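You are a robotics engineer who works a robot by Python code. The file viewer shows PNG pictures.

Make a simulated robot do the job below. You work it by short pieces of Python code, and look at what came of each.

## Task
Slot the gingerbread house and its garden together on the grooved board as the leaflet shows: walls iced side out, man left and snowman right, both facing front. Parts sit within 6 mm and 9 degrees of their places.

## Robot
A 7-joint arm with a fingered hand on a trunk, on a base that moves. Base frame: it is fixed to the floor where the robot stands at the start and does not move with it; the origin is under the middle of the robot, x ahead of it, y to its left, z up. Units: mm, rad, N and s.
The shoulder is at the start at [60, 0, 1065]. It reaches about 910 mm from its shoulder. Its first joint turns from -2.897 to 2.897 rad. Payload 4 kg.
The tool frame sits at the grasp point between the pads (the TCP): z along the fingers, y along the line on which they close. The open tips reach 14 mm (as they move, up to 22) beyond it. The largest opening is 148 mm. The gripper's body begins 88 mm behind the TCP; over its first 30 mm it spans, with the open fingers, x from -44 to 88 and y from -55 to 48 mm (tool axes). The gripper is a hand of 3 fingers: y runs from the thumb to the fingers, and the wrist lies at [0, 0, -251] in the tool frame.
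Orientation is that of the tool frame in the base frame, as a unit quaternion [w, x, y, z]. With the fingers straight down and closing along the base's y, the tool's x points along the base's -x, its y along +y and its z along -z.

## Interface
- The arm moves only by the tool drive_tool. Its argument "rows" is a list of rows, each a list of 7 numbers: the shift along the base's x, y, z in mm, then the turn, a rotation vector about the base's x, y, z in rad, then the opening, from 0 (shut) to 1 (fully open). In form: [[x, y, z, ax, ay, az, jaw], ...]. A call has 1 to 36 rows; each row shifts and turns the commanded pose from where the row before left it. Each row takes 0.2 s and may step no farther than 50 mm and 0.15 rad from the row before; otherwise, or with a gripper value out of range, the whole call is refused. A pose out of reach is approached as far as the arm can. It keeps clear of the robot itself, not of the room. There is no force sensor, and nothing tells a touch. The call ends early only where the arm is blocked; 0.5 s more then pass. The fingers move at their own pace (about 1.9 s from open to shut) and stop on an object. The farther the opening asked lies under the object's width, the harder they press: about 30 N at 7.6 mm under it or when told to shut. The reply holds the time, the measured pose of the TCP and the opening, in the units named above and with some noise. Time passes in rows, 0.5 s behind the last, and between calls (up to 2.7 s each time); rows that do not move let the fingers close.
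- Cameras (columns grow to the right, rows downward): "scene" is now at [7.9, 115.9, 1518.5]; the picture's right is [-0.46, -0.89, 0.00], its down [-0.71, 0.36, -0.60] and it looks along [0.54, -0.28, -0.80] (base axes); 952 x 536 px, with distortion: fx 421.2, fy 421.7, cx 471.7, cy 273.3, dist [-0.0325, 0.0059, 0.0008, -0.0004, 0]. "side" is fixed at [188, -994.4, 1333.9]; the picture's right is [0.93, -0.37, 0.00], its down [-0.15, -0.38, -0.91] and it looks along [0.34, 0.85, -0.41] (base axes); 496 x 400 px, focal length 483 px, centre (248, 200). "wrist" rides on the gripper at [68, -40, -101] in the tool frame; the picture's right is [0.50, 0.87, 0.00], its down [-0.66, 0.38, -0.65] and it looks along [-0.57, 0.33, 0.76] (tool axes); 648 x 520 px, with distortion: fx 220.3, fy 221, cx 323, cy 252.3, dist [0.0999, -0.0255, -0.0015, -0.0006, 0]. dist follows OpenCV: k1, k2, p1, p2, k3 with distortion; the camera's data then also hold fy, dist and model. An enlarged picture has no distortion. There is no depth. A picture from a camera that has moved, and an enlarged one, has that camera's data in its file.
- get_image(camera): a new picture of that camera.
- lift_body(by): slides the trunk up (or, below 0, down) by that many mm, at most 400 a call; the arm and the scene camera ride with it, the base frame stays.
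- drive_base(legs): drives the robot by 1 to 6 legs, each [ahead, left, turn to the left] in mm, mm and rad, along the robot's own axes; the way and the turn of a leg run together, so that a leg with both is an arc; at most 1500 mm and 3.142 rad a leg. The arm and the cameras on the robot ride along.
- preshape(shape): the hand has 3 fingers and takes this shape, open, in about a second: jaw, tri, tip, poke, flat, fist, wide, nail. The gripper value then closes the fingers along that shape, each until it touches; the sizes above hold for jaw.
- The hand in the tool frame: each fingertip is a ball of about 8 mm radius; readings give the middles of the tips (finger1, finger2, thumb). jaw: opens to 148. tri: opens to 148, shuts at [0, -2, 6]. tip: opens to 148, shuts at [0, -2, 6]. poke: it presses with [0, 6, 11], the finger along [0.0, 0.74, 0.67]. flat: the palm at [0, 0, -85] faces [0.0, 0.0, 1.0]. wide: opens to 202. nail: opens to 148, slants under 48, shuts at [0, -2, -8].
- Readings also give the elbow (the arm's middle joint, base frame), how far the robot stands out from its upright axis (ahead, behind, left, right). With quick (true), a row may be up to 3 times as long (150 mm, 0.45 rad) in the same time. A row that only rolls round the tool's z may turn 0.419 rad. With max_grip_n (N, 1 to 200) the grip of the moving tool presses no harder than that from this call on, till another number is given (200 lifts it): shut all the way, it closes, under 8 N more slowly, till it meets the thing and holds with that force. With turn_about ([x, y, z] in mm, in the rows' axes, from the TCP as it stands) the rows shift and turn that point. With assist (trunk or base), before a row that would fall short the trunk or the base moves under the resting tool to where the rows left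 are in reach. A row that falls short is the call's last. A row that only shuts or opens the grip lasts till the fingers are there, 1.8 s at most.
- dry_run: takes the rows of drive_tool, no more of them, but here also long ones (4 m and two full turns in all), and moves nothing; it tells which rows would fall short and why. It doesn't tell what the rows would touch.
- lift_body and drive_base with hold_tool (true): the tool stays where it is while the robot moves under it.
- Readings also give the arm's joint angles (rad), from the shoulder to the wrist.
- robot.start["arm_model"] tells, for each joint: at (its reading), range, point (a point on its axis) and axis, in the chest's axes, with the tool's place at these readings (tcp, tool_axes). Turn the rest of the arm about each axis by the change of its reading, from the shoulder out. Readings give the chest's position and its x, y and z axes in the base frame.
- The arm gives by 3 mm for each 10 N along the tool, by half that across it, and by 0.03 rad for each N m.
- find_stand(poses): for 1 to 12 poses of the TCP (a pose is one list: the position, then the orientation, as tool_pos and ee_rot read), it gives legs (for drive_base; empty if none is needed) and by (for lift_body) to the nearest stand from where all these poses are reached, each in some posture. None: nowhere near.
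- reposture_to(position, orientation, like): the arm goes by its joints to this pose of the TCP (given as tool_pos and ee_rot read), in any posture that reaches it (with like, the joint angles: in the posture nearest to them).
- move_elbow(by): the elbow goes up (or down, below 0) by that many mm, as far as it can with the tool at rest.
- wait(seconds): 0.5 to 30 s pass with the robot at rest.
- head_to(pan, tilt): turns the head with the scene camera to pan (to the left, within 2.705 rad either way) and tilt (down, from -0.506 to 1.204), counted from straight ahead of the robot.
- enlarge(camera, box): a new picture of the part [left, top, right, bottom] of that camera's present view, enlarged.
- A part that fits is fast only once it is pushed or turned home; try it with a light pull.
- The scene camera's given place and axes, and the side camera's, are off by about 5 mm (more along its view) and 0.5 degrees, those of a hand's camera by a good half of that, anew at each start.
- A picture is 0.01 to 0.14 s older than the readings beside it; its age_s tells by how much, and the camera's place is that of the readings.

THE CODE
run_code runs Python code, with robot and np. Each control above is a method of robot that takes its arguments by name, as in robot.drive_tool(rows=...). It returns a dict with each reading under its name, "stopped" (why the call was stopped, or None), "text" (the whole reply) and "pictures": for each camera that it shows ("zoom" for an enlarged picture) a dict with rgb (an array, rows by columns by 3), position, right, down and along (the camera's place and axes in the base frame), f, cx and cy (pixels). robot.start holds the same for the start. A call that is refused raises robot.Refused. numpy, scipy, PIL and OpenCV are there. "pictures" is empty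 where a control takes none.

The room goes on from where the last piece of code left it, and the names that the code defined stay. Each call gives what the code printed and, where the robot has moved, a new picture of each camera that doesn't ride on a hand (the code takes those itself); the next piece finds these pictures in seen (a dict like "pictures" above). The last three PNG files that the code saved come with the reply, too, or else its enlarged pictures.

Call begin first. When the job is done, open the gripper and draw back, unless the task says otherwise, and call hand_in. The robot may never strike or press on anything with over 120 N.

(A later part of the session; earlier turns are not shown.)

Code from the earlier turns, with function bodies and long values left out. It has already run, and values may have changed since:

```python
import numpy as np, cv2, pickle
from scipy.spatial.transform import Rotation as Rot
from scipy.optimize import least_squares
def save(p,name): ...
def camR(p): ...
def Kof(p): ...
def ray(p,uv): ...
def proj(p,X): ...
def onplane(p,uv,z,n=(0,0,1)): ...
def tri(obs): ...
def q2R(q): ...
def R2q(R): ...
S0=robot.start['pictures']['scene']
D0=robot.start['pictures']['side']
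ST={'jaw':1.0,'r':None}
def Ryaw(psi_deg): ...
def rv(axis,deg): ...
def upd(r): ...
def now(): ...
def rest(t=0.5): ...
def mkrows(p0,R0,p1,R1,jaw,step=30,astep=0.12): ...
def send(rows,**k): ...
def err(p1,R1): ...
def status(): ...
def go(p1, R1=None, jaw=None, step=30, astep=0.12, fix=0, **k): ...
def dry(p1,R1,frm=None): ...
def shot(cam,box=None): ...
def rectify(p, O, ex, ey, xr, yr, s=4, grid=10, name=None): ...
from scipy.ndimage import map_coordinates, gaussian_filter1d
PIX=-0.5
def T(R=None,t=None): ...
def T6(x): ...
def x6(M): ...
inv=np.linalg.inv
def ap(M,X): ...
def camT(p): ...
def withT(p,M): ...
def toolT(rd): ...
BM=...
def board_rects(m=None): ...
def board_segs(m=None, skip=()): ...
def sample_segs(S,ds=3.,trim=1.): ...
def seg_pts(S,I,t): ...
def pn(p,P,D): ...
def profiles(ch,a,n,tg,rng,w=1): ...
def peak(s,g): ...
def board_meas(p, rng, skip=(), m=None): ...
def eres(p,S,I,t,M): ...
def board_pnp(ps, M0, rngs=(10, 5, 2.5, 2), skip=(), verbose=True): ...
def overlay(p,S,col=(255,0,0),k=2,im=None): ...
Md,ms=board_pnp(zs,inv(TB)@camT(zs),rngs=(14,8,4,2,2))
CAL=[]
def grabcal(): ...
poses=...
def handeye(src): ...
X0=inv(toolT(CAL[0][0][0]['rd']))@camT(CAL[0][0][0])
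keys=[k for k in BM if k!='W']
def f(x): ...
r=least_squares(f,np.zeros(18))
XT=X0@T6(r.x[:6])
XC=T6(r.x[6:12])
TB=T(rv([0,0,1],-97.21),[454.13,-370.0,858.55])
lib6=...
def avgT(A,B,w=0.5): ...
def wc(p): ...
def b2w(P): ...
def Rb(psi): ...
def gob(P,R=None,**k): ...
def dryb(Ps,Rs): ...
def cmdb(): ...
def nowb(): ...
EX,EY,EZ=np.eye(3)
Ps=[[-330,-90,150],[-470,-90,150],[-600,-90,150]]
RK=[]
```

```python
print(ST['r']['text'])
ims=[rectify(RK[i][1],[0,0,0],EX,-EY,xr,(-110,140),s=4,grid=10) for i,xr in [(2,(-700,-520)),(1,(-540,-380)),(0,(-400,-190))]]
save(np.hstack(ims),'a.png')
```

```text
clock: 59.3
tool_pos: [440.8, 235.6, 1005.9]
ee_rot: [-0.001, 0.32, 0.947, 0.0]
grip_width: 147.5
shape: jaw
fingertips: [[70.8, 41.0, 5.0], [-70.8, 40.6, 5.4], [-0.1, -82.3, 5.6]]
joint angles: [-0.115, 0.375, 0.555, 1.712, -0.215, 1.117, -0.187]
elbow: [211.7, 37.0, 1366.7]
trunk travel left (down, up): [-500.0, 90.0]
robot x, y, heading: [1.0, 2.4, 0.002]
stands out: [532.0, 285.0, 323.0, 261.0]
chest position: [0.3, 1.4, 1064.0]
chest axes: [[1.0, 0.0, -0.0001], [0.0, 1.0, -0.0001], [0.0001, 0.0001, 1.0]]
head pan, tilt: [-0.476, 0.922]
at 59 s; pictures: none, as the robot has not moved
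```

View /workdir/runs/start0/a.png

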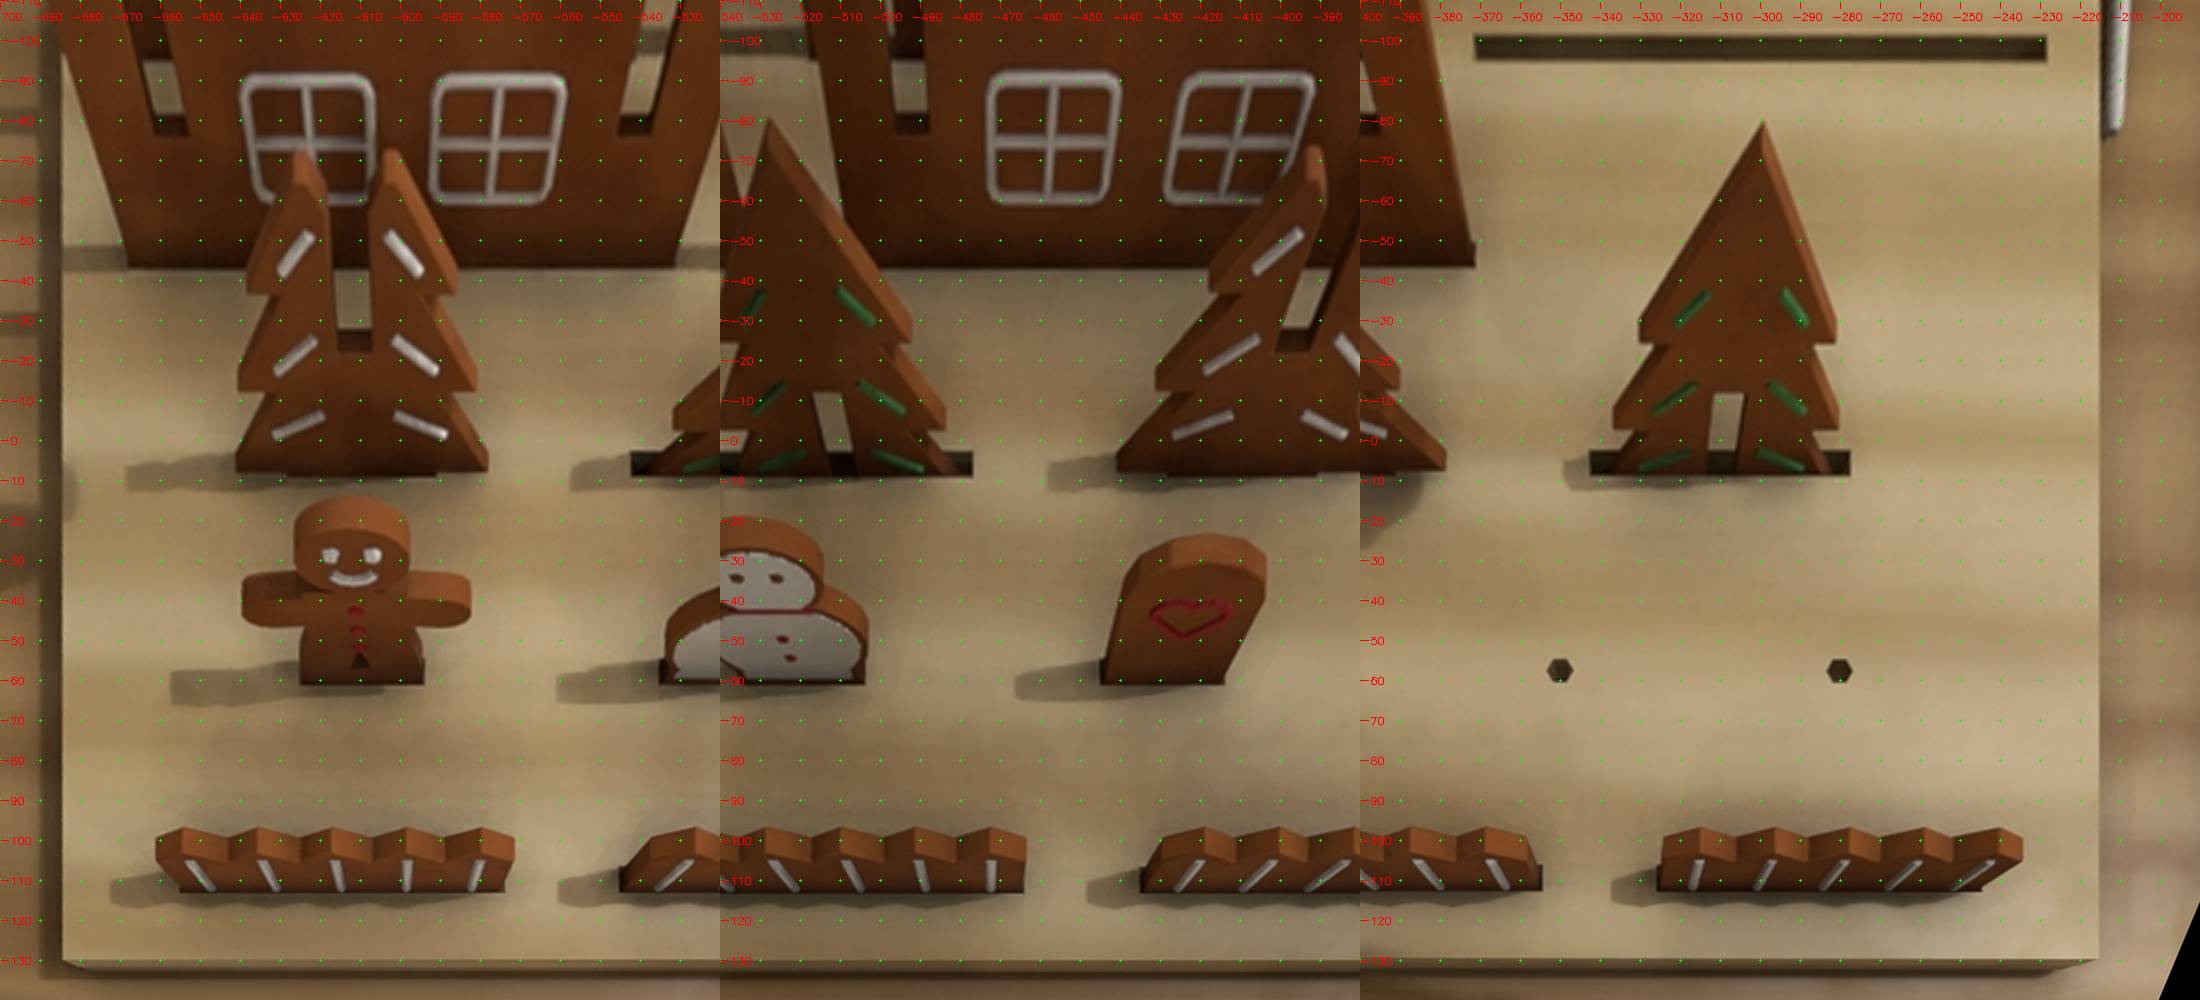

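```python
def face(p,y,xc,w,zr,s=6,grid=10): return rectify(p,[xc,y-3,0],EX,-EZ,(-w,w),(-zr[1],-zr[0]),s=s,grid=grid)
save(np.vstack([face(RK[1][1],46,-440,80,(-5,85),s=7),face(RK[2][1],46,-600,80,(-5,85),s=7)]),'a.png')
save(np.hstack([face(RK[2][1],-6,-610,40,(-10,100),s=7),face(RK[0][1],-6,-310,40,(-10,100),s=7)]),'b.png')
save(np.hstack([face(RK[0][1],-58,-430,30,(-10,70),s=7),face(RK[1][1],-58,-520,30,(-10,70),s=7),face(RK[2][1],-58,-610,35,(-10,70),s=7)]),'c.png')
```

```text
at 59 s; pictures: a.png, b.png, c.png
```

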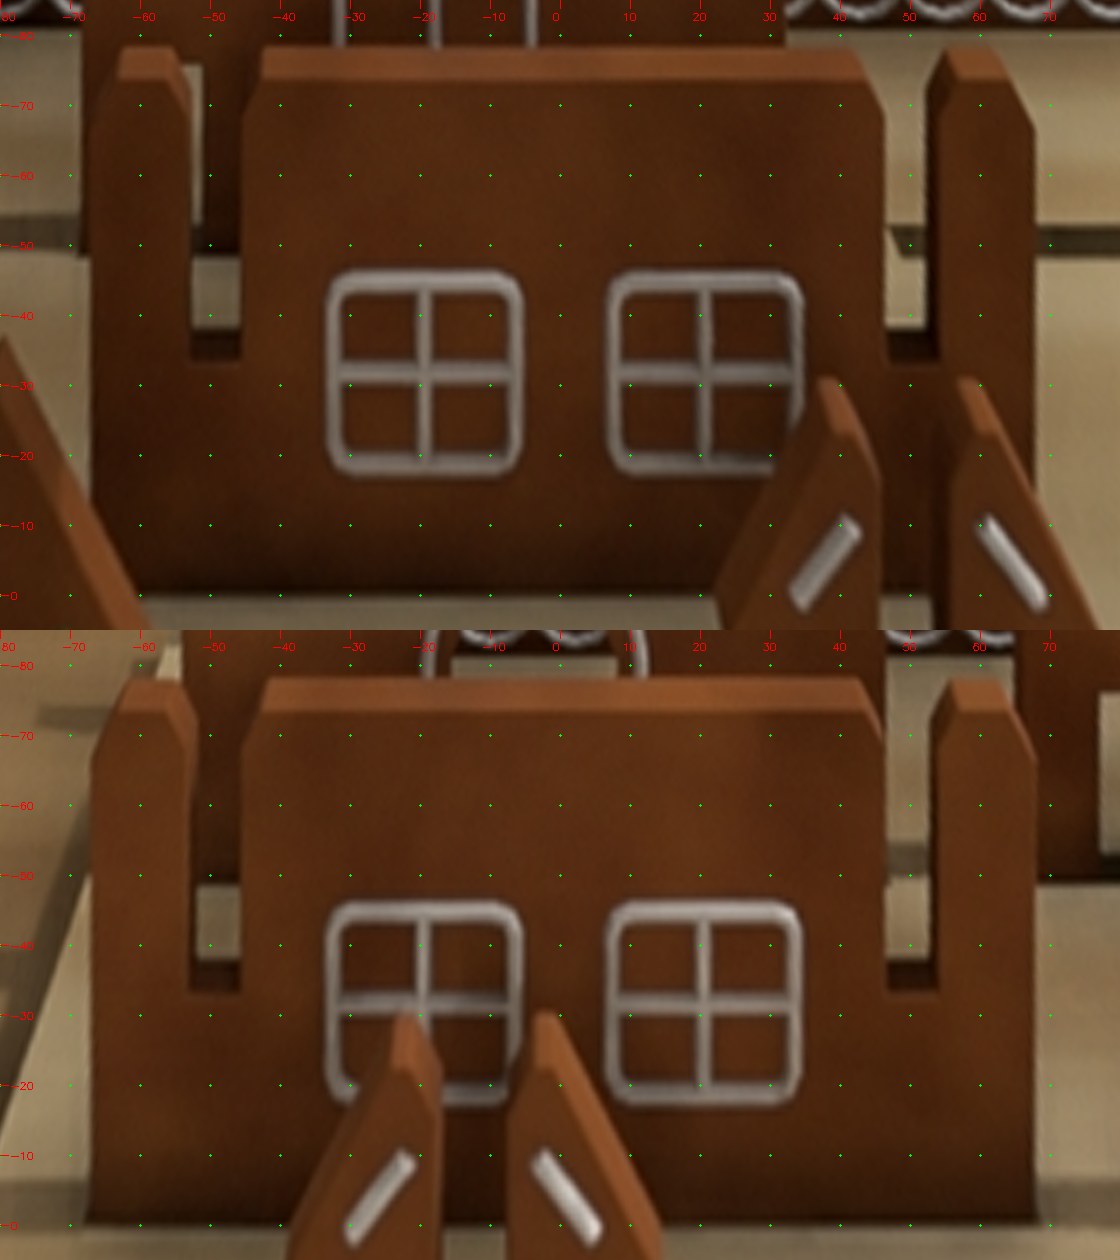

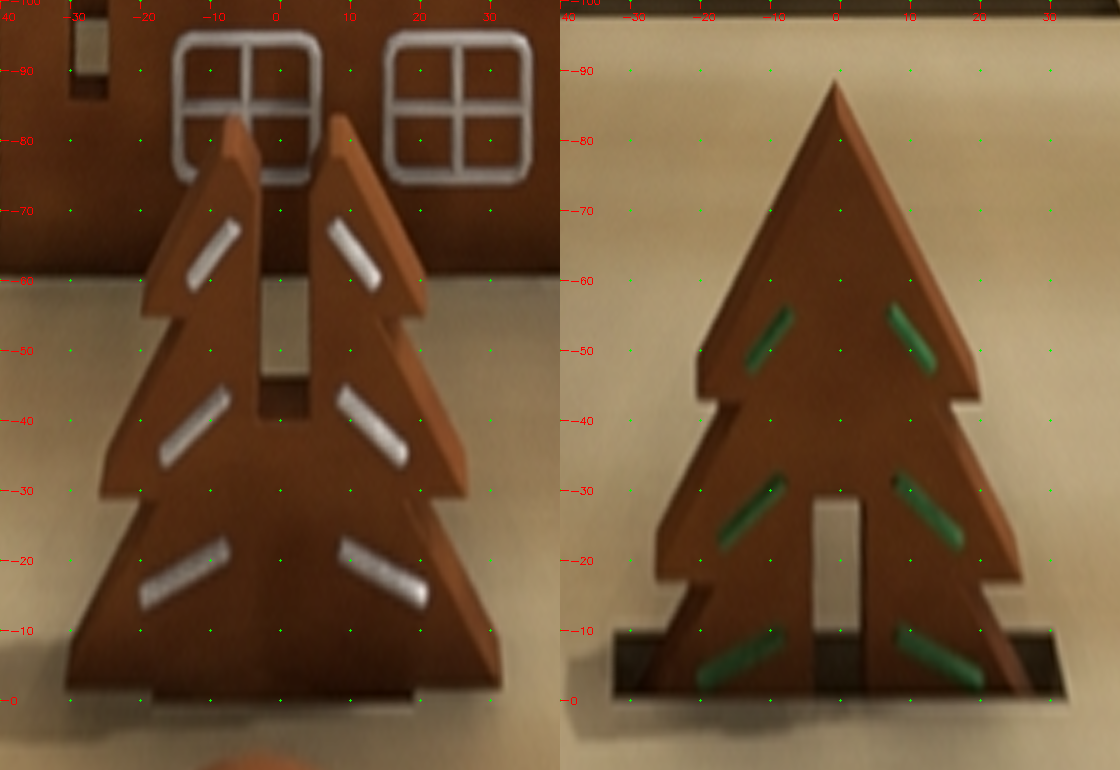

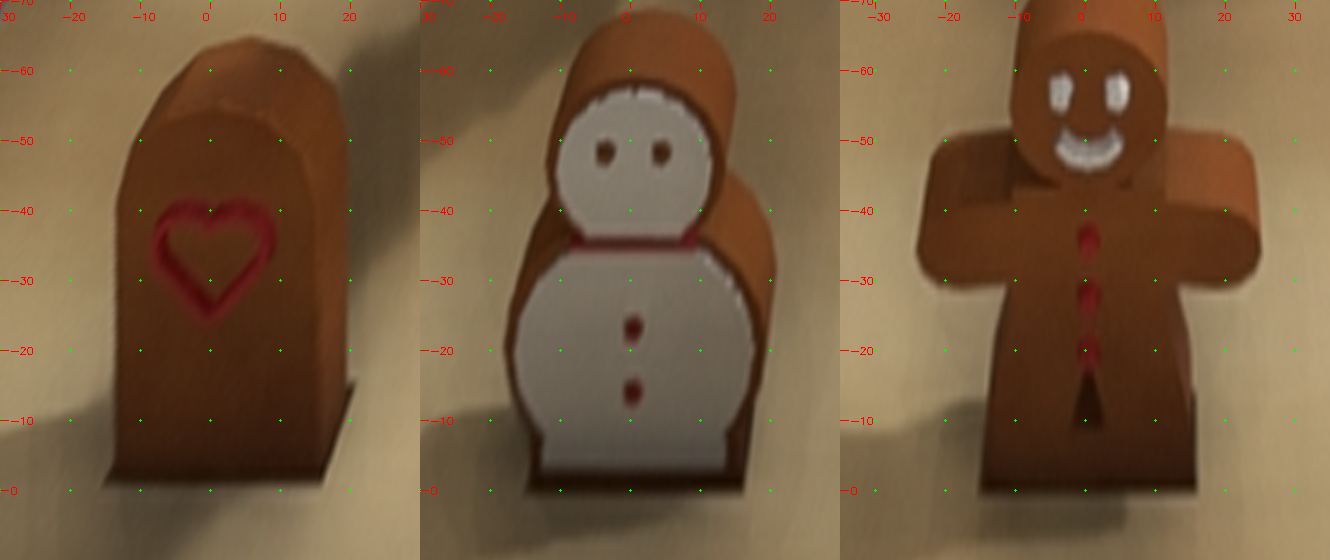

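```python
RK2=[]
Ps=[[-560,10,175],[-420,10,175]]
print(dryb(Ps,[Ryaw(150)]*2))
for P in Ps:
    gob(P,Ryaw(150)); rest()
    RK2.append([wc(shot('wrist',b)) for b in ([120,0,530,300],[180,60,470,300],[230,130,420,280],[200,0,450,170])])
save(np.hstack([face(RK2[0][1],98,-600,75,(-5,135),s=6),face(RK2[1][1],98,-450,75,(-5,135),s=6)]),'a.png')
save(np.vstack([face(RK2[0][1],150,-540,90,(-5,100),s=6),face(RK2[1][1],150,-370,90,(-5,100),s=6)]),'b.png')
save(RK2[1][0],'c.png')
```

```text
every row is in reach
fingertips at the last pose, as now bent (base frame): [[488.0, 122.0, 1025.0], [601.0, 35.0, 1025.0], [470.0, -19.0, 1026.0]]
short [-4.14 -1.38  3.35] [-0.11  0.04  0.13] clock: 62.4
tool_pos: [520.9, 46.8, 1030.2]
ee_rot: [0.0, 0.32, 0.947, 0.001]
grip_width: 147.5
shape: jaw
fingertips: [[70.8, 41.0, 5.0], [-70.8, 40.6, 5.4], [-0.1, -82.3, 5.6]]
joint angles: [0.251, 0.375, 0.456, 1.611, -0.171, 1.196, -0.681]
elbow: [213.7, -24.9, 1369.1]
joints allow a turn about
at 63 s; pictures: scene, side, a.png, b.png, c.png
```

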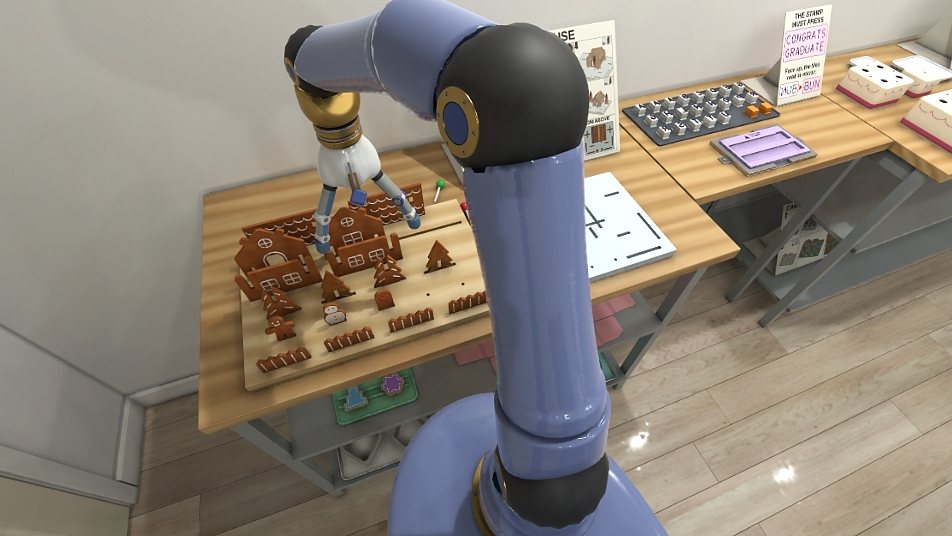

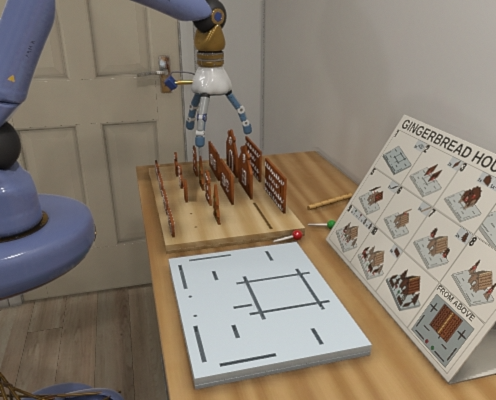

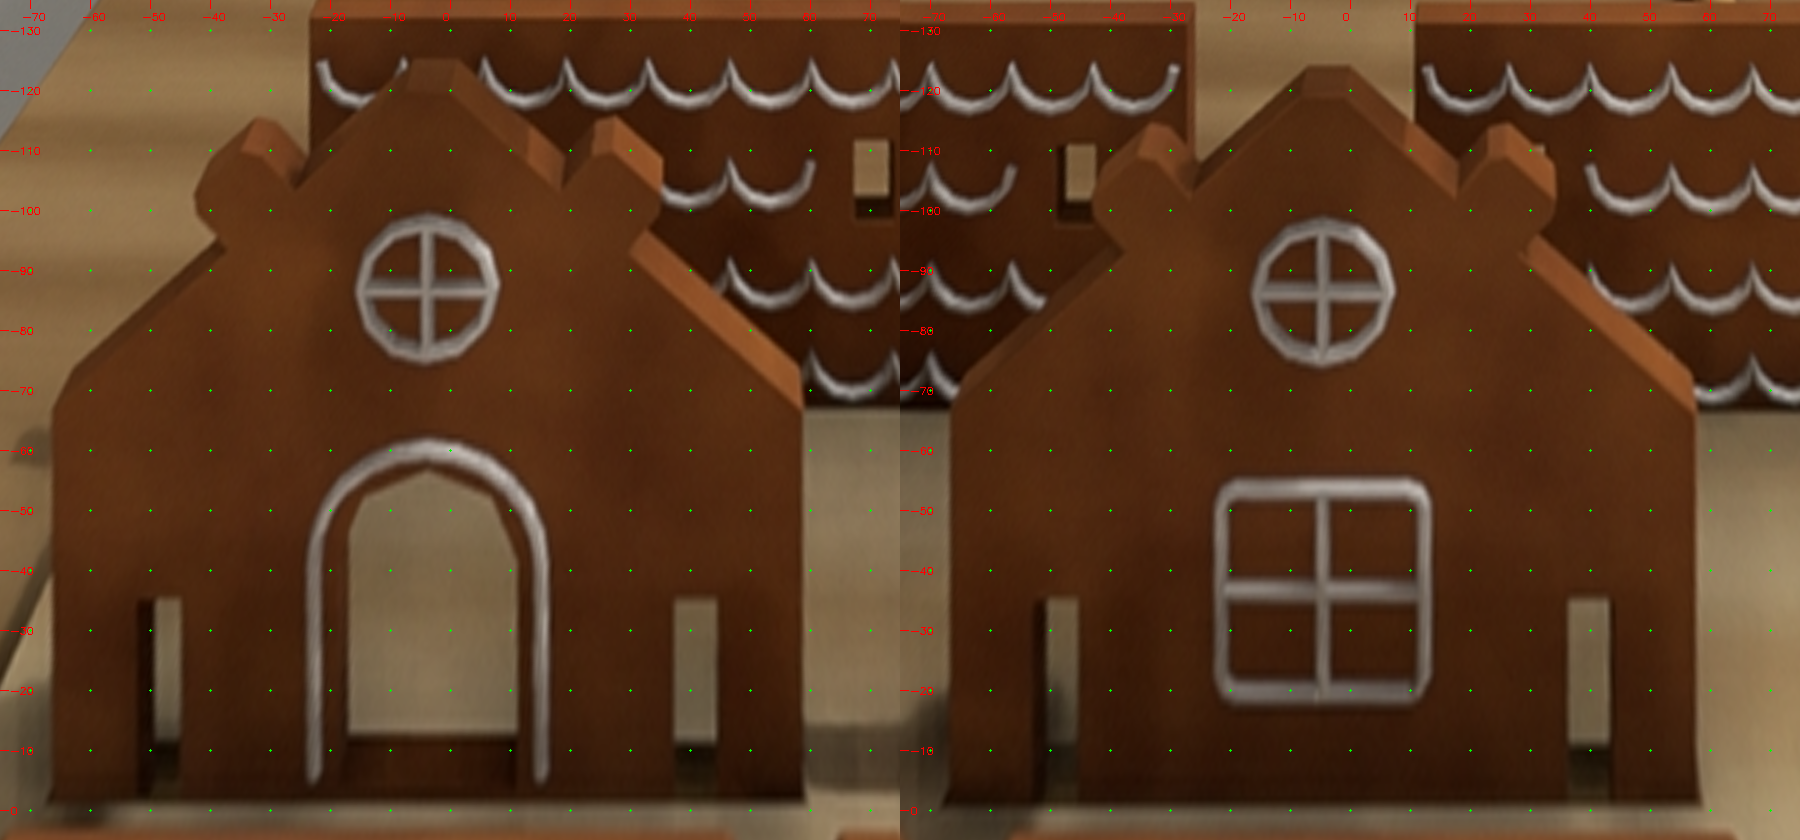

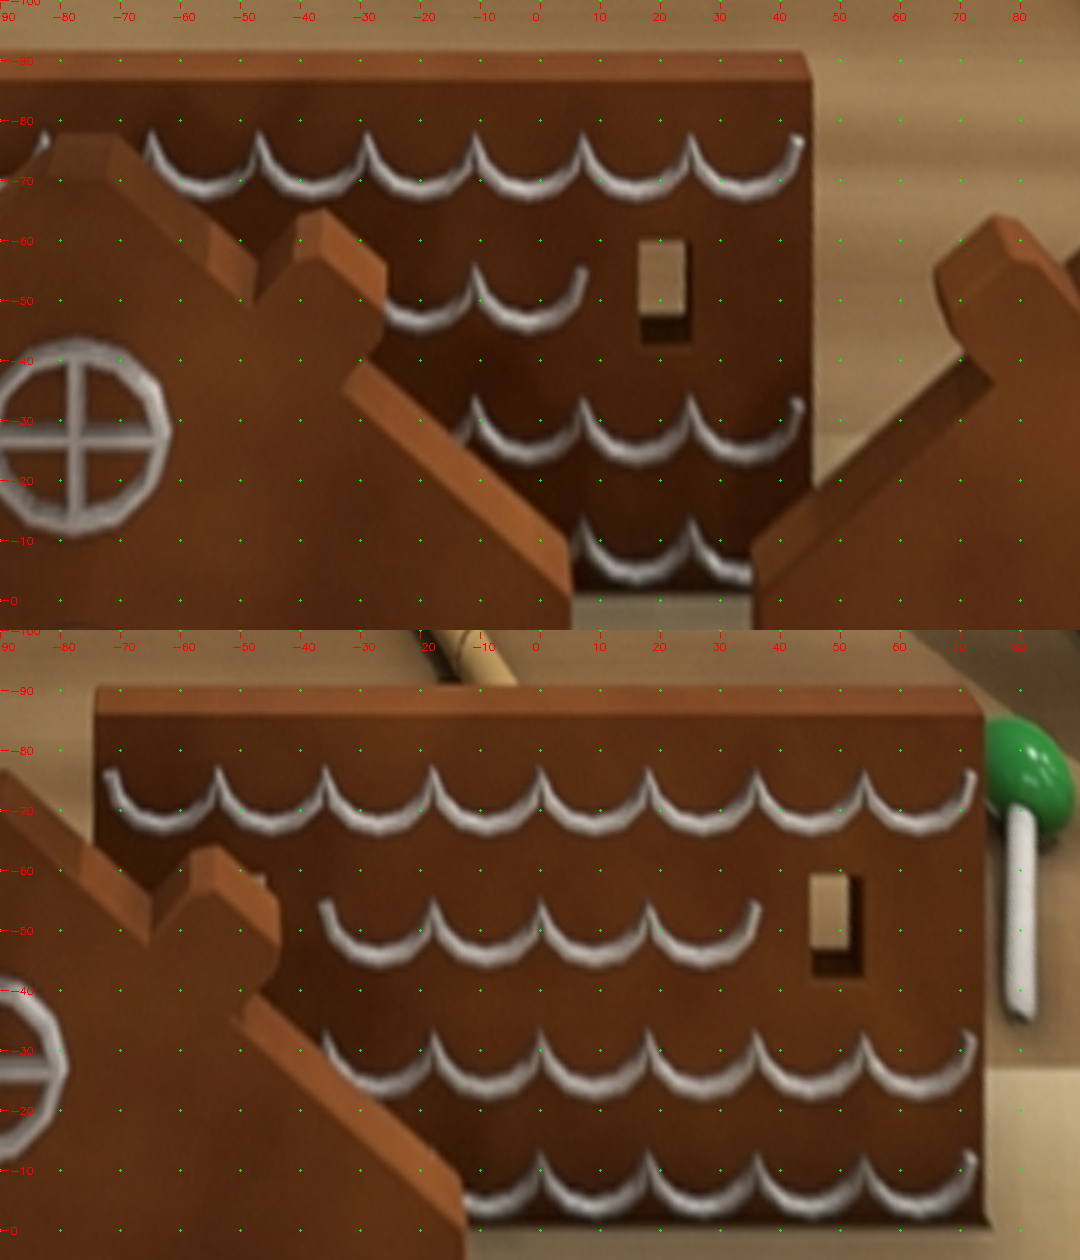

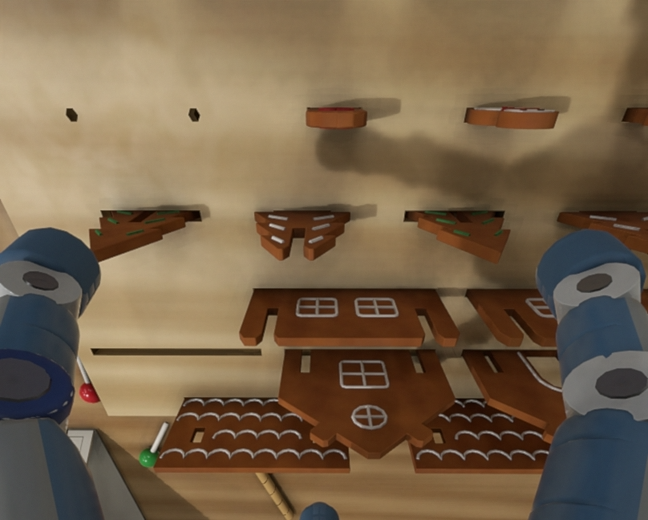

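```python
lib7=r'''
def sym(h):  # right half from bottom to top -> ccw polygon (x,z)
    h=[tuple(p) for p in h]; return np.array(h+[(-x,z) for x,z in h[::-1] if abs(x)>1e-6],float)
def arc(cx,cz,r,a0,a1,n): return [(cx+r*np.cos(a),cz+r*np.sin(a)) for a in np.radians(np.linspace(a0,a1,n))]
PM={'wall':dict(t=5,w=67.5,h=73,d=12,s=3.5,sb=33,c=3,ch=6),
    'gable':dict(t=5,w=62.5,he=66.5,ap=121.5,d=12,s=3.5,st=34,sl=40,t0=29,t1=43.5,th=9.5),
    'roof':dict(t=5,w=75,h=86,d=12,hx=4.5,h0=42.5,h1=59.5),
    'treeA':dict(t=5,w0=31,w1=26,w2=20,z1=28,z2=54,h=77,d=12,s=3.5,sb=39.5,tw=17.5),
    'treeB':dict(t=5,w0=31,w1=26,w2=20,z1=28,z2=54,h=94,s=3.5,st=40),
    'fence':dict(t=5,w=39.5,h=28,h0=22,d=12),
    'door':dict(t=5,w=14.5,h0=38,d=12),
    'snow':dict(t=5,w=14.5,d=12,z0=19,r0=18.5,z1=45.5,r1=12.5),
    'man':dict(t=5,w=14.5,d=12,z1=53.5,r1=11.3,za=34,ra=6,xa=18.5)}
def outline(kind,m=None):
    m=m or PM[kind]; g=type('g',(),m)
    if kind=='wall':
        return [sym([(g.w,-g.d),(g.w,g.h-g.ch-2),(g.w-g.c-1,g.h),(50+g.s+g.c,g.h),(50+g.s,g.h-g.ch),(50+g.s,g.sb),(50-g.s,g.sb),(50-g.s,g.h-g.ch),(50-g.s-g.c,g.h)])]
    if kind=='gable':
        a=np.radians(g.sl); e=np.array([np.cos(a),-np.sin(a)]); n=np.array([np.sin(a),np.cos(a)]); A=np.array([0,g.ap]); q=lambda s,h:tuple(A+e*s+n*h)
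        return [sym([(45-g.s-3,-g.d),(45-g.s,-g.d+6),(45-g.s,g.st),(45+g.s,g.st),(45+g.s,-g.d+6),(45+g.s+3,-g.d),(g.w,-g.d),q(g.w/np.cos(a),0),q(g.t1,0),q(g.t1,g.th-4),q(g.t1-2,g.th),q(g.t0+2,g.th),q(g.t0,g.th-4),q(g.t0,0),q(4.5,0)])]
    if kind=='roof':
        return [sym([(g.w,-g.d),(g.w,g.h)])]+[np.array([(c-g.hx,g.h0),(c-g.hx,g.h1),(c+g.hx,g.h1),(c+g.hx,g.h0)]) for c in(-50,50)]
    if kind=='treeA':
        return [sym([(g.tw,-g.d),(g.tw,0.5),(g.w0,0.5),(g.w0-13.5,g.z1),(g.w1,g.z1),(g.w1-12.5,g.z2),(g.w2,g.z2),(8.7,g.h),(6.5,g.h),(g.s,g.h-6),(g.s,g.sb)])]
    if kind=='treeB':
        return [sym([(g.s,g.st),(g.s,6),(g.s+3,0),(g.w0,0),(g.w0-13.5,g.z1),(g.w1,g.z1),(g.w1-12.5,g.z2),(g.w2,g.z2),(0,g.h)])]
    if kind=='fence':
        k=g.w/5; return [sym([(g.w,-g.d),(g.w,g.h0),(4*k,g.h),(3*k,g.h0),(2*k,g.h),(k,g.h0),(0,g.h)])]
    if kind=='door': return [sym([(g.w,-g.d)]+arc(0,g.h0,g.w,0,90,5))]
    if kind=='snow': return [sym([(g.w,-g.d)]+arc(0,g.z0,g.r0,-np.degrees(np.arccos(g.w/g.r0)),62,9)+arc(0,g.z1,g.r1,-45,90,9))]
    if kind=='man': return [sym([(g.w,-g.d),(g.w,12),(12,g.za-g.ra)]+arc(g.xa,g.za,g.ra,-90,90,7)+[(6,g.za+g.ra+1)]+arc(0,g.z1,g.r1,-55,90,9))]
def part_segs(kind,m=None):
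    m=m or PM[kind]; S=[];N=[];F=[]
    for poly in outline(kind,m):
        for a,b in zip(poly,np.roll(poly,-1,0)):
            d=(b-a)/np.linalg.norm(b-a)
            for s in(-1,1):
                S.append([(a[0],s*m['t']/2,a[1]),(b[0],s*m['t']/2,b[1])]); N.append((d[1],0,-d[0])); F.append((0,s,0))
    return np.array(S,float),np.array(N,float),np.array(F,float)
def samp(im,Q): return np.stack([map_coordinates(im[...,c],[Q[...,1]+PIX,Q[...,0]+PIX],order=1,mode='nearest') for c in range(3)],-1)
def isbrown(c): return (c[...,0]>1.5*c[...,1])&(c[...,0]>2.1*c[...,2])&(c[...,0]>18)
def part_meas(p,kind,Tp,rng,zmin=-99,ds=1.5,m=None,zmax=999):
    S,N,F=part_segs(kind,m); I,t=sample_segs(S,ds,0.7); P,D=seg_pts(S,I,t)
    v=ap(inv(Tp),p['position'])-P; v/=np.linalg.norm(v,axis=1)[:,None]
    ok=((v*N[I]).sum(1)*(v*F[I]).sum(1)<0)&(P[:,2]>zmin)&(P[:,2]<zmax)
    Pw=ap(Tp,P); a,n,tg=pn(p,Pw,D@Tp[:3,:3].T)
    sg=np.sign(((proj(p,ap(Tp,P+0.2*(N[I]+F[I])))-a)*n).sum(1)); n=n*sg[:,None]
    H,W=p['rgb'].shape[:2]; dep=(Pw-p['position'])@camR(p)[:,2]
    ok&=(dep>20)&(a[:,0]>rng+4)&(a[:,0]<W-rng-4)&(a[:,1]>rng+4)&(a[:,1]<H-rng-4)
    I,t,a,n,tg=I[ok],t[ok],a[ok],n[ok],tg[ok]
    if len(I)==0: return I,t,a
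    im=p['rgb'].astype(np.float32); s,pr=profiles(im[...,2]*0.7+im[...,1]*0.3,a,n,tg,rng+2)
    g=gaussian_filter1d(pr,3,axis=1,order=1)*4; o,st,good=peak(s[8:-8],g[:,8:-8]); M=a+n*o[:,None]
    ci=samp(im,M-n*3); co=samp(im,M+n*3); co2=samp(im,M+n*6)
    good&=(st>3.5)&isbrown(ci)&~isbrown(co)&~isbrown(co2)
    return I[good],t[good],M[good]
def part_fit(ps,kind,T0,rngs=(3,1.5,0.7,0.5),prior=(3,3,3,3,3,3),zmin=-99,free=(),verbose=True,piv=(0,0,0),zmax=999):
    # rngs in mm; prior: sigma in mm / deg about T0 (pivot piv in the part frame)
    x=np.zeros(6+len(free)); m0=PM[kind]; Tv=T(None,piv); Ti=inv(Tv)
    mk=lambda x:({**m0,**{k:m0[k]+d for k,d in zip(free,x[6:])}},T0@Tv@T6(x[:6])@Ti)
    sc=[p['f']/max(30,(ap(T0,[0,0,30])-p['position'])@camR(p)[:,2]) for p in ps]
    for rng in rngs:
        m,Tp=mk(x); ms=[part_meas(p,kind,Tp,max(2,round(rng*s)),zmin,m=m,zmax=zmax) for p,s in zip(ps,sc)]
        def f(x):
            m,Tp=mk(x); S=ap(Tp,part_segs(kind,m)[0])
            e=np.concatenate([eres(p,S,*mm)/s for p,mm,s in zip(ps,ms,sc) if len(mm[0])]+[np.zeros(0)]); f.e=e
            c=max(0.12,rng/5); e=np.sign(e)*c*np.sqrt(np.log1p((e/c)**2))
            return np.r_[e/0.3,x[:6]/np.array(prior),x[6:]/2.]
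        r=least_squares(f,x); x=r.x; f(x)
    m,Tp=mk(x); sd=np.sqrt(np.diag(inv(r.jac.T@r.jac)))
    if verbose: print(kind,'n',[len(mm[0]) for mm in ms],'med %.2f'%(np.median(abs(f.e)) if len(f.e) else -1),'pose',x6(Tp),'d',x[:6],'sd',sd[:6],{k:float(round(m[k],2)) for k in free})
    return Tp,m,ms
def show(p,kind,Tp,ms=None,k=1.5,m=None,im=None,col=(0,255,0)):
    im=overlay(p,ap(Tp,part_segs(kind,m)[0]),col,k,im)
    if ms is not None:
        for q in ms[2]: cv2.circle(im,tuple(np.round((q*k-0.5)*16).astype(int)),20,(255,0,255),-1,cv2.LINE_AA,4)
    return im
def zoom_at(cam,pose,P,half):
    # pose: camera pose (4x4) in the frame of P ; half in mm ; returns an enlarged picture about P
    p=withT(BASE[cam],pose); uv=proj(p,P); d=(np.array(P)-p['position'])@camR(p)[:,2]; H,W=p['rgb'].shape[:2]
    h=half*p['f']/d; w=h*W/H
    b=[max(0,uv[0]-w),max(0,uv[1]-h),min(W,uv[0]+w),min(H,uv[1]+h)]
    return shot(cam,b)
'''
open('lib7.py','w').write(lib7); exec(lib7)
BASE={'wrist':shot('wrist'),'side':D0,'scene':S0}
allp=[g[1] for g in RK+RK2]+[g[2] for g in RK+RK2]
for kind,x,y,fr in [('wall',-440,46,('t','w','h','s','sb')),('wall',-600,46,('t','w','h','s','sb')),('gable',-454.5,98,('t','w','ap','sl','t0','t1','th','s','st')),('gable',-604,98,('t','w','ap','sl','t0','t1','th','s','st')),('roof',-370,150,('t','w','h','hx','h0','h1')),('roof',-570,150,('t','w','h','hx','h0','h1'))]:
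    Tp,m,ms=part_fit(allp,kind,T(None,[x,y,0]),zmin=3,free=fr,prior=(2,1,0.01,1,0.3,0.5))
    if x==-454.5: save(show(allp[4],kind,Tp,ms[4],2,m),'a.png')
    if x==-440: save(show(allp[6],kind,Tp,ms[6],2,m),'b.png')
```

```text
wall n [139, 139, 46, 110, 203, 50, 78, 41, 101, 200] med 0.12 pose [-439.77   46.33    0.     -0.3     0.25    0.29] d [ 0.23  0.33  0.   -0.3   0.25  0.29] sd [0.04 0.1  0.01 0.11 0.05 0.04] {'t': 4.6, 'w': 67.58, 'h': 74.49, 's': 3.55, 'sb': 32.62}
wall n [6, 50, 146, 207, 62, 0, 36, 106, 184, 17] med 0.12 pose [-599.79   46.97    0.      0.06    0.33   -0.28] d [ 0.21  0.97  0.    0.06  0.33 -0.28] sd [0.05 0.08 0.01 0.1  0.06 0.04] {'t': 5.07, 'w': 67.98, 'h': 74.23, 's': 3.78, 'sb': 32.35}
gable n [6, 28, 43, 155, 181, 0, 4, 5, 112, 161] med 0.05 pose [-454.55   98.08    0.     -0.02   -0.08   -0.09] d [-0.05  0.08  0.   -0.02 -0.08 -0.09] sd [0.04 0.1  0.01 0.11 0.04 0.05] {'t': 6.26, 'w': 62.21, 'ap': 121.58, 'sl': 41.99, 't0': 29.04, 't1': 44.18, 'th': 11.05, 's': 4.12, 'st': 35.27}
gable n [0, 23, 31, 189, 36, 0, 0, 5, 191, 27] med 0.04 pose [-604.08   98.3     0.     -0.16   -0.07   -0.33] d [-0.08  0.3   0.   -0.16 -0.07 -0.33] sd [0.05 0.11 0.01 0.19 0.09 0.09] {'t': 5.56, 'w': 62.9, 'ap': 122.29, 'sl': 41.98, 't0': 29.54, 't1': 44.91, 'th': 11.04, 's': 3.71, 'st': 34.41}
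roof n [1, 1, 0, 56, 162, 0, 0, 0, 14, 55] med 0.03 pose [-370.31  149.18   -0.     -0.23    0.08    0.11] d [-0.31 -0.82 -0.   -0.23  0.08  0.11] sd [0.28 0.49 0.01 0.36 0.2  0.24] {'t': 4.95, 'w': 74.33, 'h': 86.62, 'hx': 4.09, 'h0': 41.91, 'h1': 59.25}
roof n [0, 0, 0, 176, 108, 0, 0, 0, 79, 36] med 0.07 pose [-569.24  149.76    0.     -0.27    0.05   -0.43] d [ 0.76 -0.24  0.   -0.27  0.05 -0.43] sd [0.08 0.39 0.01 0.3  0.09 0.11] {'t': 4.32, 'w': 74.8, 'h': 86.8, 'hx': 4.28, 'h0': 42.65, 'h1': 59.3}
at 63 s; pictures: b.png, a.png
```

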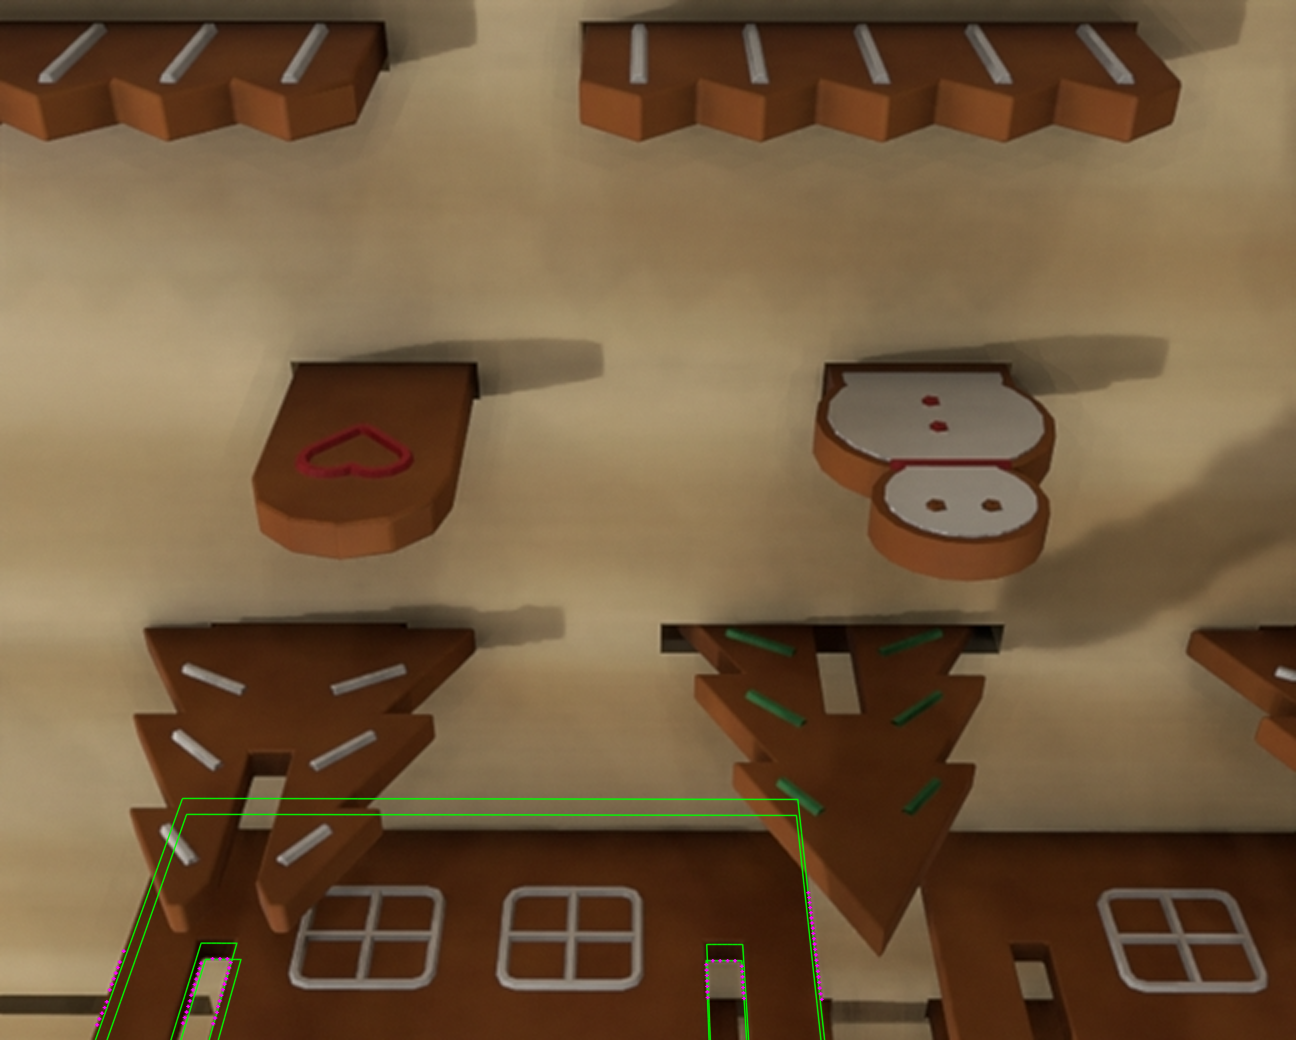

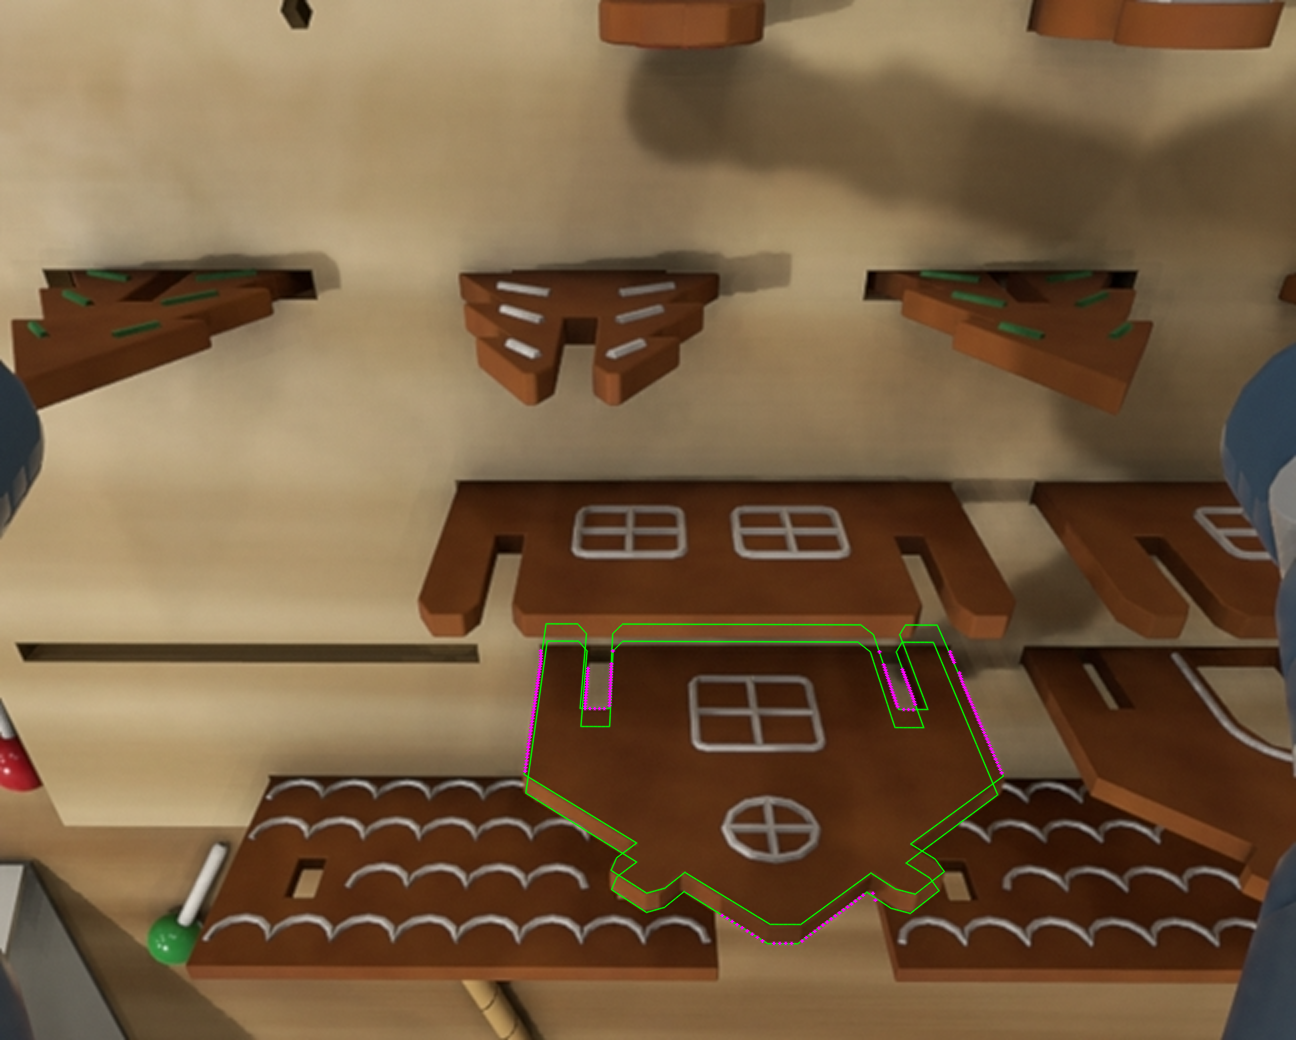

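```python
PM['wall'].update(t=5.5,w=67.8,h=74,s=3.6,sb=32.5)
PM['gable'].update(t=5.5,w=62.7,ap=122,sl=42,t0=29.3,t1=44.5,th=11,s=3.7,st=35)
PM['roof'].update(t=5.5,w=74.7,h=86.5,hx=4.3,h0=42.3,h1=59.3)
lib8=r'''
def est_tool(p=None):
    p=p or shot('wrist',[220,20,430,190]); return camT(wc(p))@inv(XT)
def shift_to(Tdes,Test,**k):
    C=cmdb(); R=Tdes[:3,:3]@Test[:3,:3].T@C[:3,:3]; P=C[:3,3]+Tdes[:3,3]-Test[:3,3]
    return gob(P,R,**k)
def mv(d,**k): 
    C=cmdb(); return gob(C[:3,3]+np.array(d,float),C[:3,:3],**k)
def dd(Ta,Tb): return np.r_[Ta[:3,3]-Tb[:3,3],np.degrees(Rot.from_matrix(Ta[:3,:3]@Tb[:3,:3].T).as_rotvec())]
def go(p1,R1=None,jaw=None,step=30,astep=0.12,**k):
    if jaw is None: jaw=ST['jaw']
    p0,R0=ST['cmd']
    if R1 is None: R1=R0
    p1=np.array(p1,float)
    r=send(mkrows(p0,R0,p1,R1,jaw,step,astep),**k); ST['jaw']=jaw
    ST['cmd']=(p1,R1)
    e,a=err(p1,R1)
    if r.get('stopped') or np.linalg.norm(e)>8 or np.linalg.norm(a)>1.5:
        print('SHORT',e,a,r['text']); ST['cmd']=now(); raise RuntimeError('move fell short')
    return r
def grip(j,f=None):
    k={} if f is None else dict(max_grip_n=f)
    r=upd(robot.drive_tool(rows=[[0,0,0,0,0,0,float(j)]],**k)); ST['jaw']=j; return r
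def tips(): print('w',ST['r']['grip_width'],ST['r']['fingertips'])
def mosaic(ims,cols=2,h=520):
    ims=[i['rgb'] if isinstance(i,dict) else i for i in ims]
    ims=[cv2.resize(i,(int(i.shape[1]*h/i.shape[0]),h),interpolation=cv2.INTER_AREA if i.shape[0]>h else cv2.INTER_CUBIC) for i in ims]
    rows=[np.hstack(ims[i:i+cols]) for i in range(0,len(ims),cols)]; W=max(r.shape[1] for r in rows)
    im=np.vstack([np.pad(r,((0,0),(0,W-r.shape[1]),(0,0))) for r in rows])
    if im.shape[1]>1900: im=cv2.resize(im,(1900,int(im.shape[0]*1900/im.shape[1])),interpolation=cv2.INTER_AREA)
    return im
def sidez(P,half): return withT(zoom_at('side',MD,P,half),MD)
'''
open('lib8.py','w').write(lib8); exec(lib8)
ps=[shot('side',b) for b in ([155,225,385,400],[165,245,265,325],[240,245,340,325],[180,315,280,395],[275,290,375,370])]
MD,ms=board_pnp(ps,Md,rngs=(4,2,2)); print(x6(MD))
gob([-440,49.5,175],Ryaw(90),jaw=0.2); gob([-440,49.5,135],Ryaw(90)); rest()
ps=[wc(shot('wrist',b)) for b in ([180,0,470,240],[230,60,420,220])]
Tt=camT(ps[0])@inv(XT); print(dd(Tt,cmdb())); status()
save(mosaic([shot('wrist'),show(ps[0],'wall',T(None,[-440,46,0])),show(ps[1],'wall',T(None,[-440,46,0])),sidez([-440,46,90],90)]),'a.png')
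```

```text
pnp n 2412 med px 0.09 corr [ 0.04 -0.18 -0.37 -0.01 -0.    0.  ]
[ 654.4  -185.63  477.82  -94.84  -73.02   47.7 ]
[-2.35  3.03 -0.54  0.15 -0.01 -0.12]
pos [562.6, 62.4, 993.3] q [0.001, 0.751, 0.661, 0.001] w 28.9 tips [[19.9, 11.4, 5.7], [-19.8, 11.1, 6.3], [-0.4, -22.9, 5.0]] 
  J [0.04, 0.515, 0.234, 1.485, -0.126, 1.154, 0.344] elbow [257.4, 2.4, 1340.3] chest [0.3, 1.4, 1064.0] base [1.0, 2.4, 0.002] t 66.5
at 66 s; pictures: scene, side, a.png
```

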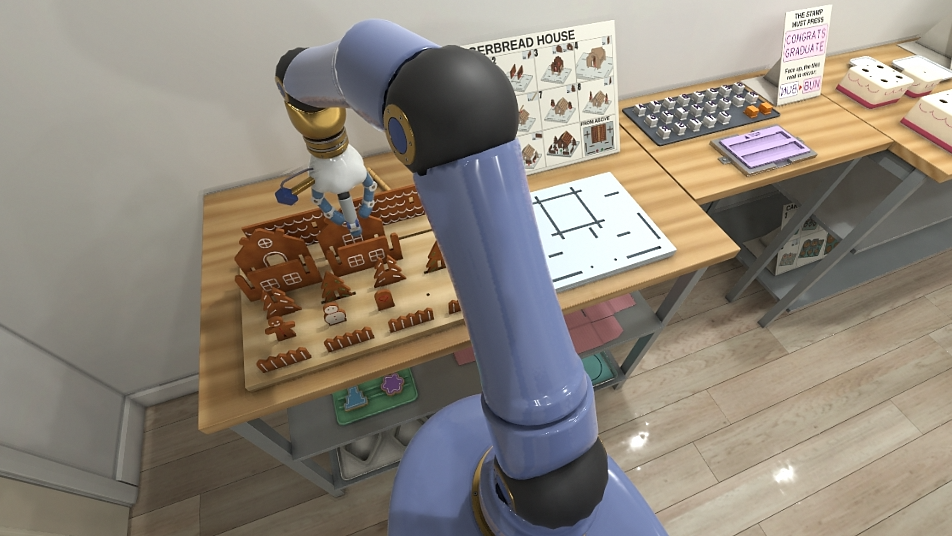

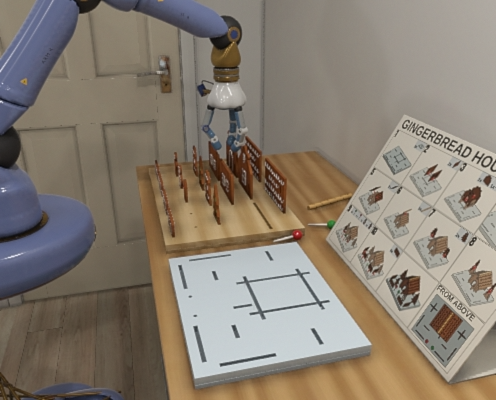

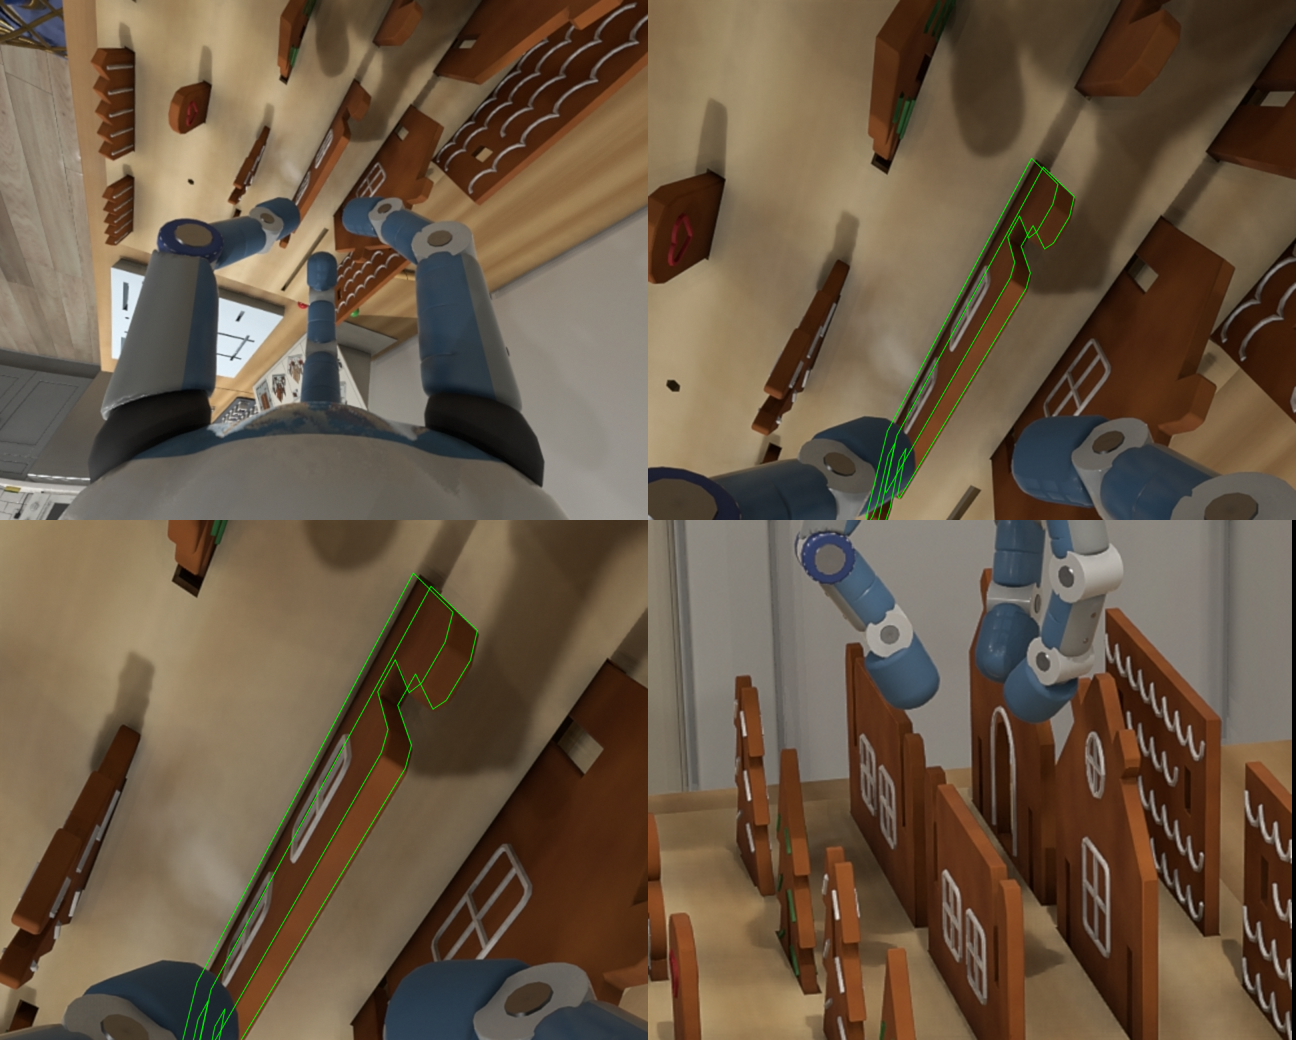

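```python
shift_to(T(Ryaw(90),[-440,49.5,150]),Tt); rest()
Tt=est_tool(); print(dd(Tt,T(Ryaw(90),[-440,49.5,150])))
ims=[]
for j in (0.08,0.2):
    grip(j); rest(); tips()
    p=sidez(ap(Tt,[0,0,-50]),85)
    ims.append(rectify(p,ap(Tt,[-10,0,0]),Tt[:3,1],Tt[:3,2],(-80,70),(-130,25),s=6))
save(np.hstack(ims),'a.png')
```

```text
[ 1.04 -0.88 -1.1  -0.41  0.05 -0.05]
w 12.2 [[11.5, 6.2, 5.5], [-11.6, 6.6, 6.2], [-0.1, -13.7, 6.0]]
w 28.6 [[19.9, 11.9, 6.0], [-18.5, 10.5, 6.8], [0.7, -21.7, 6.2]]
at 70 s; pictures: scene, side, a.png
```

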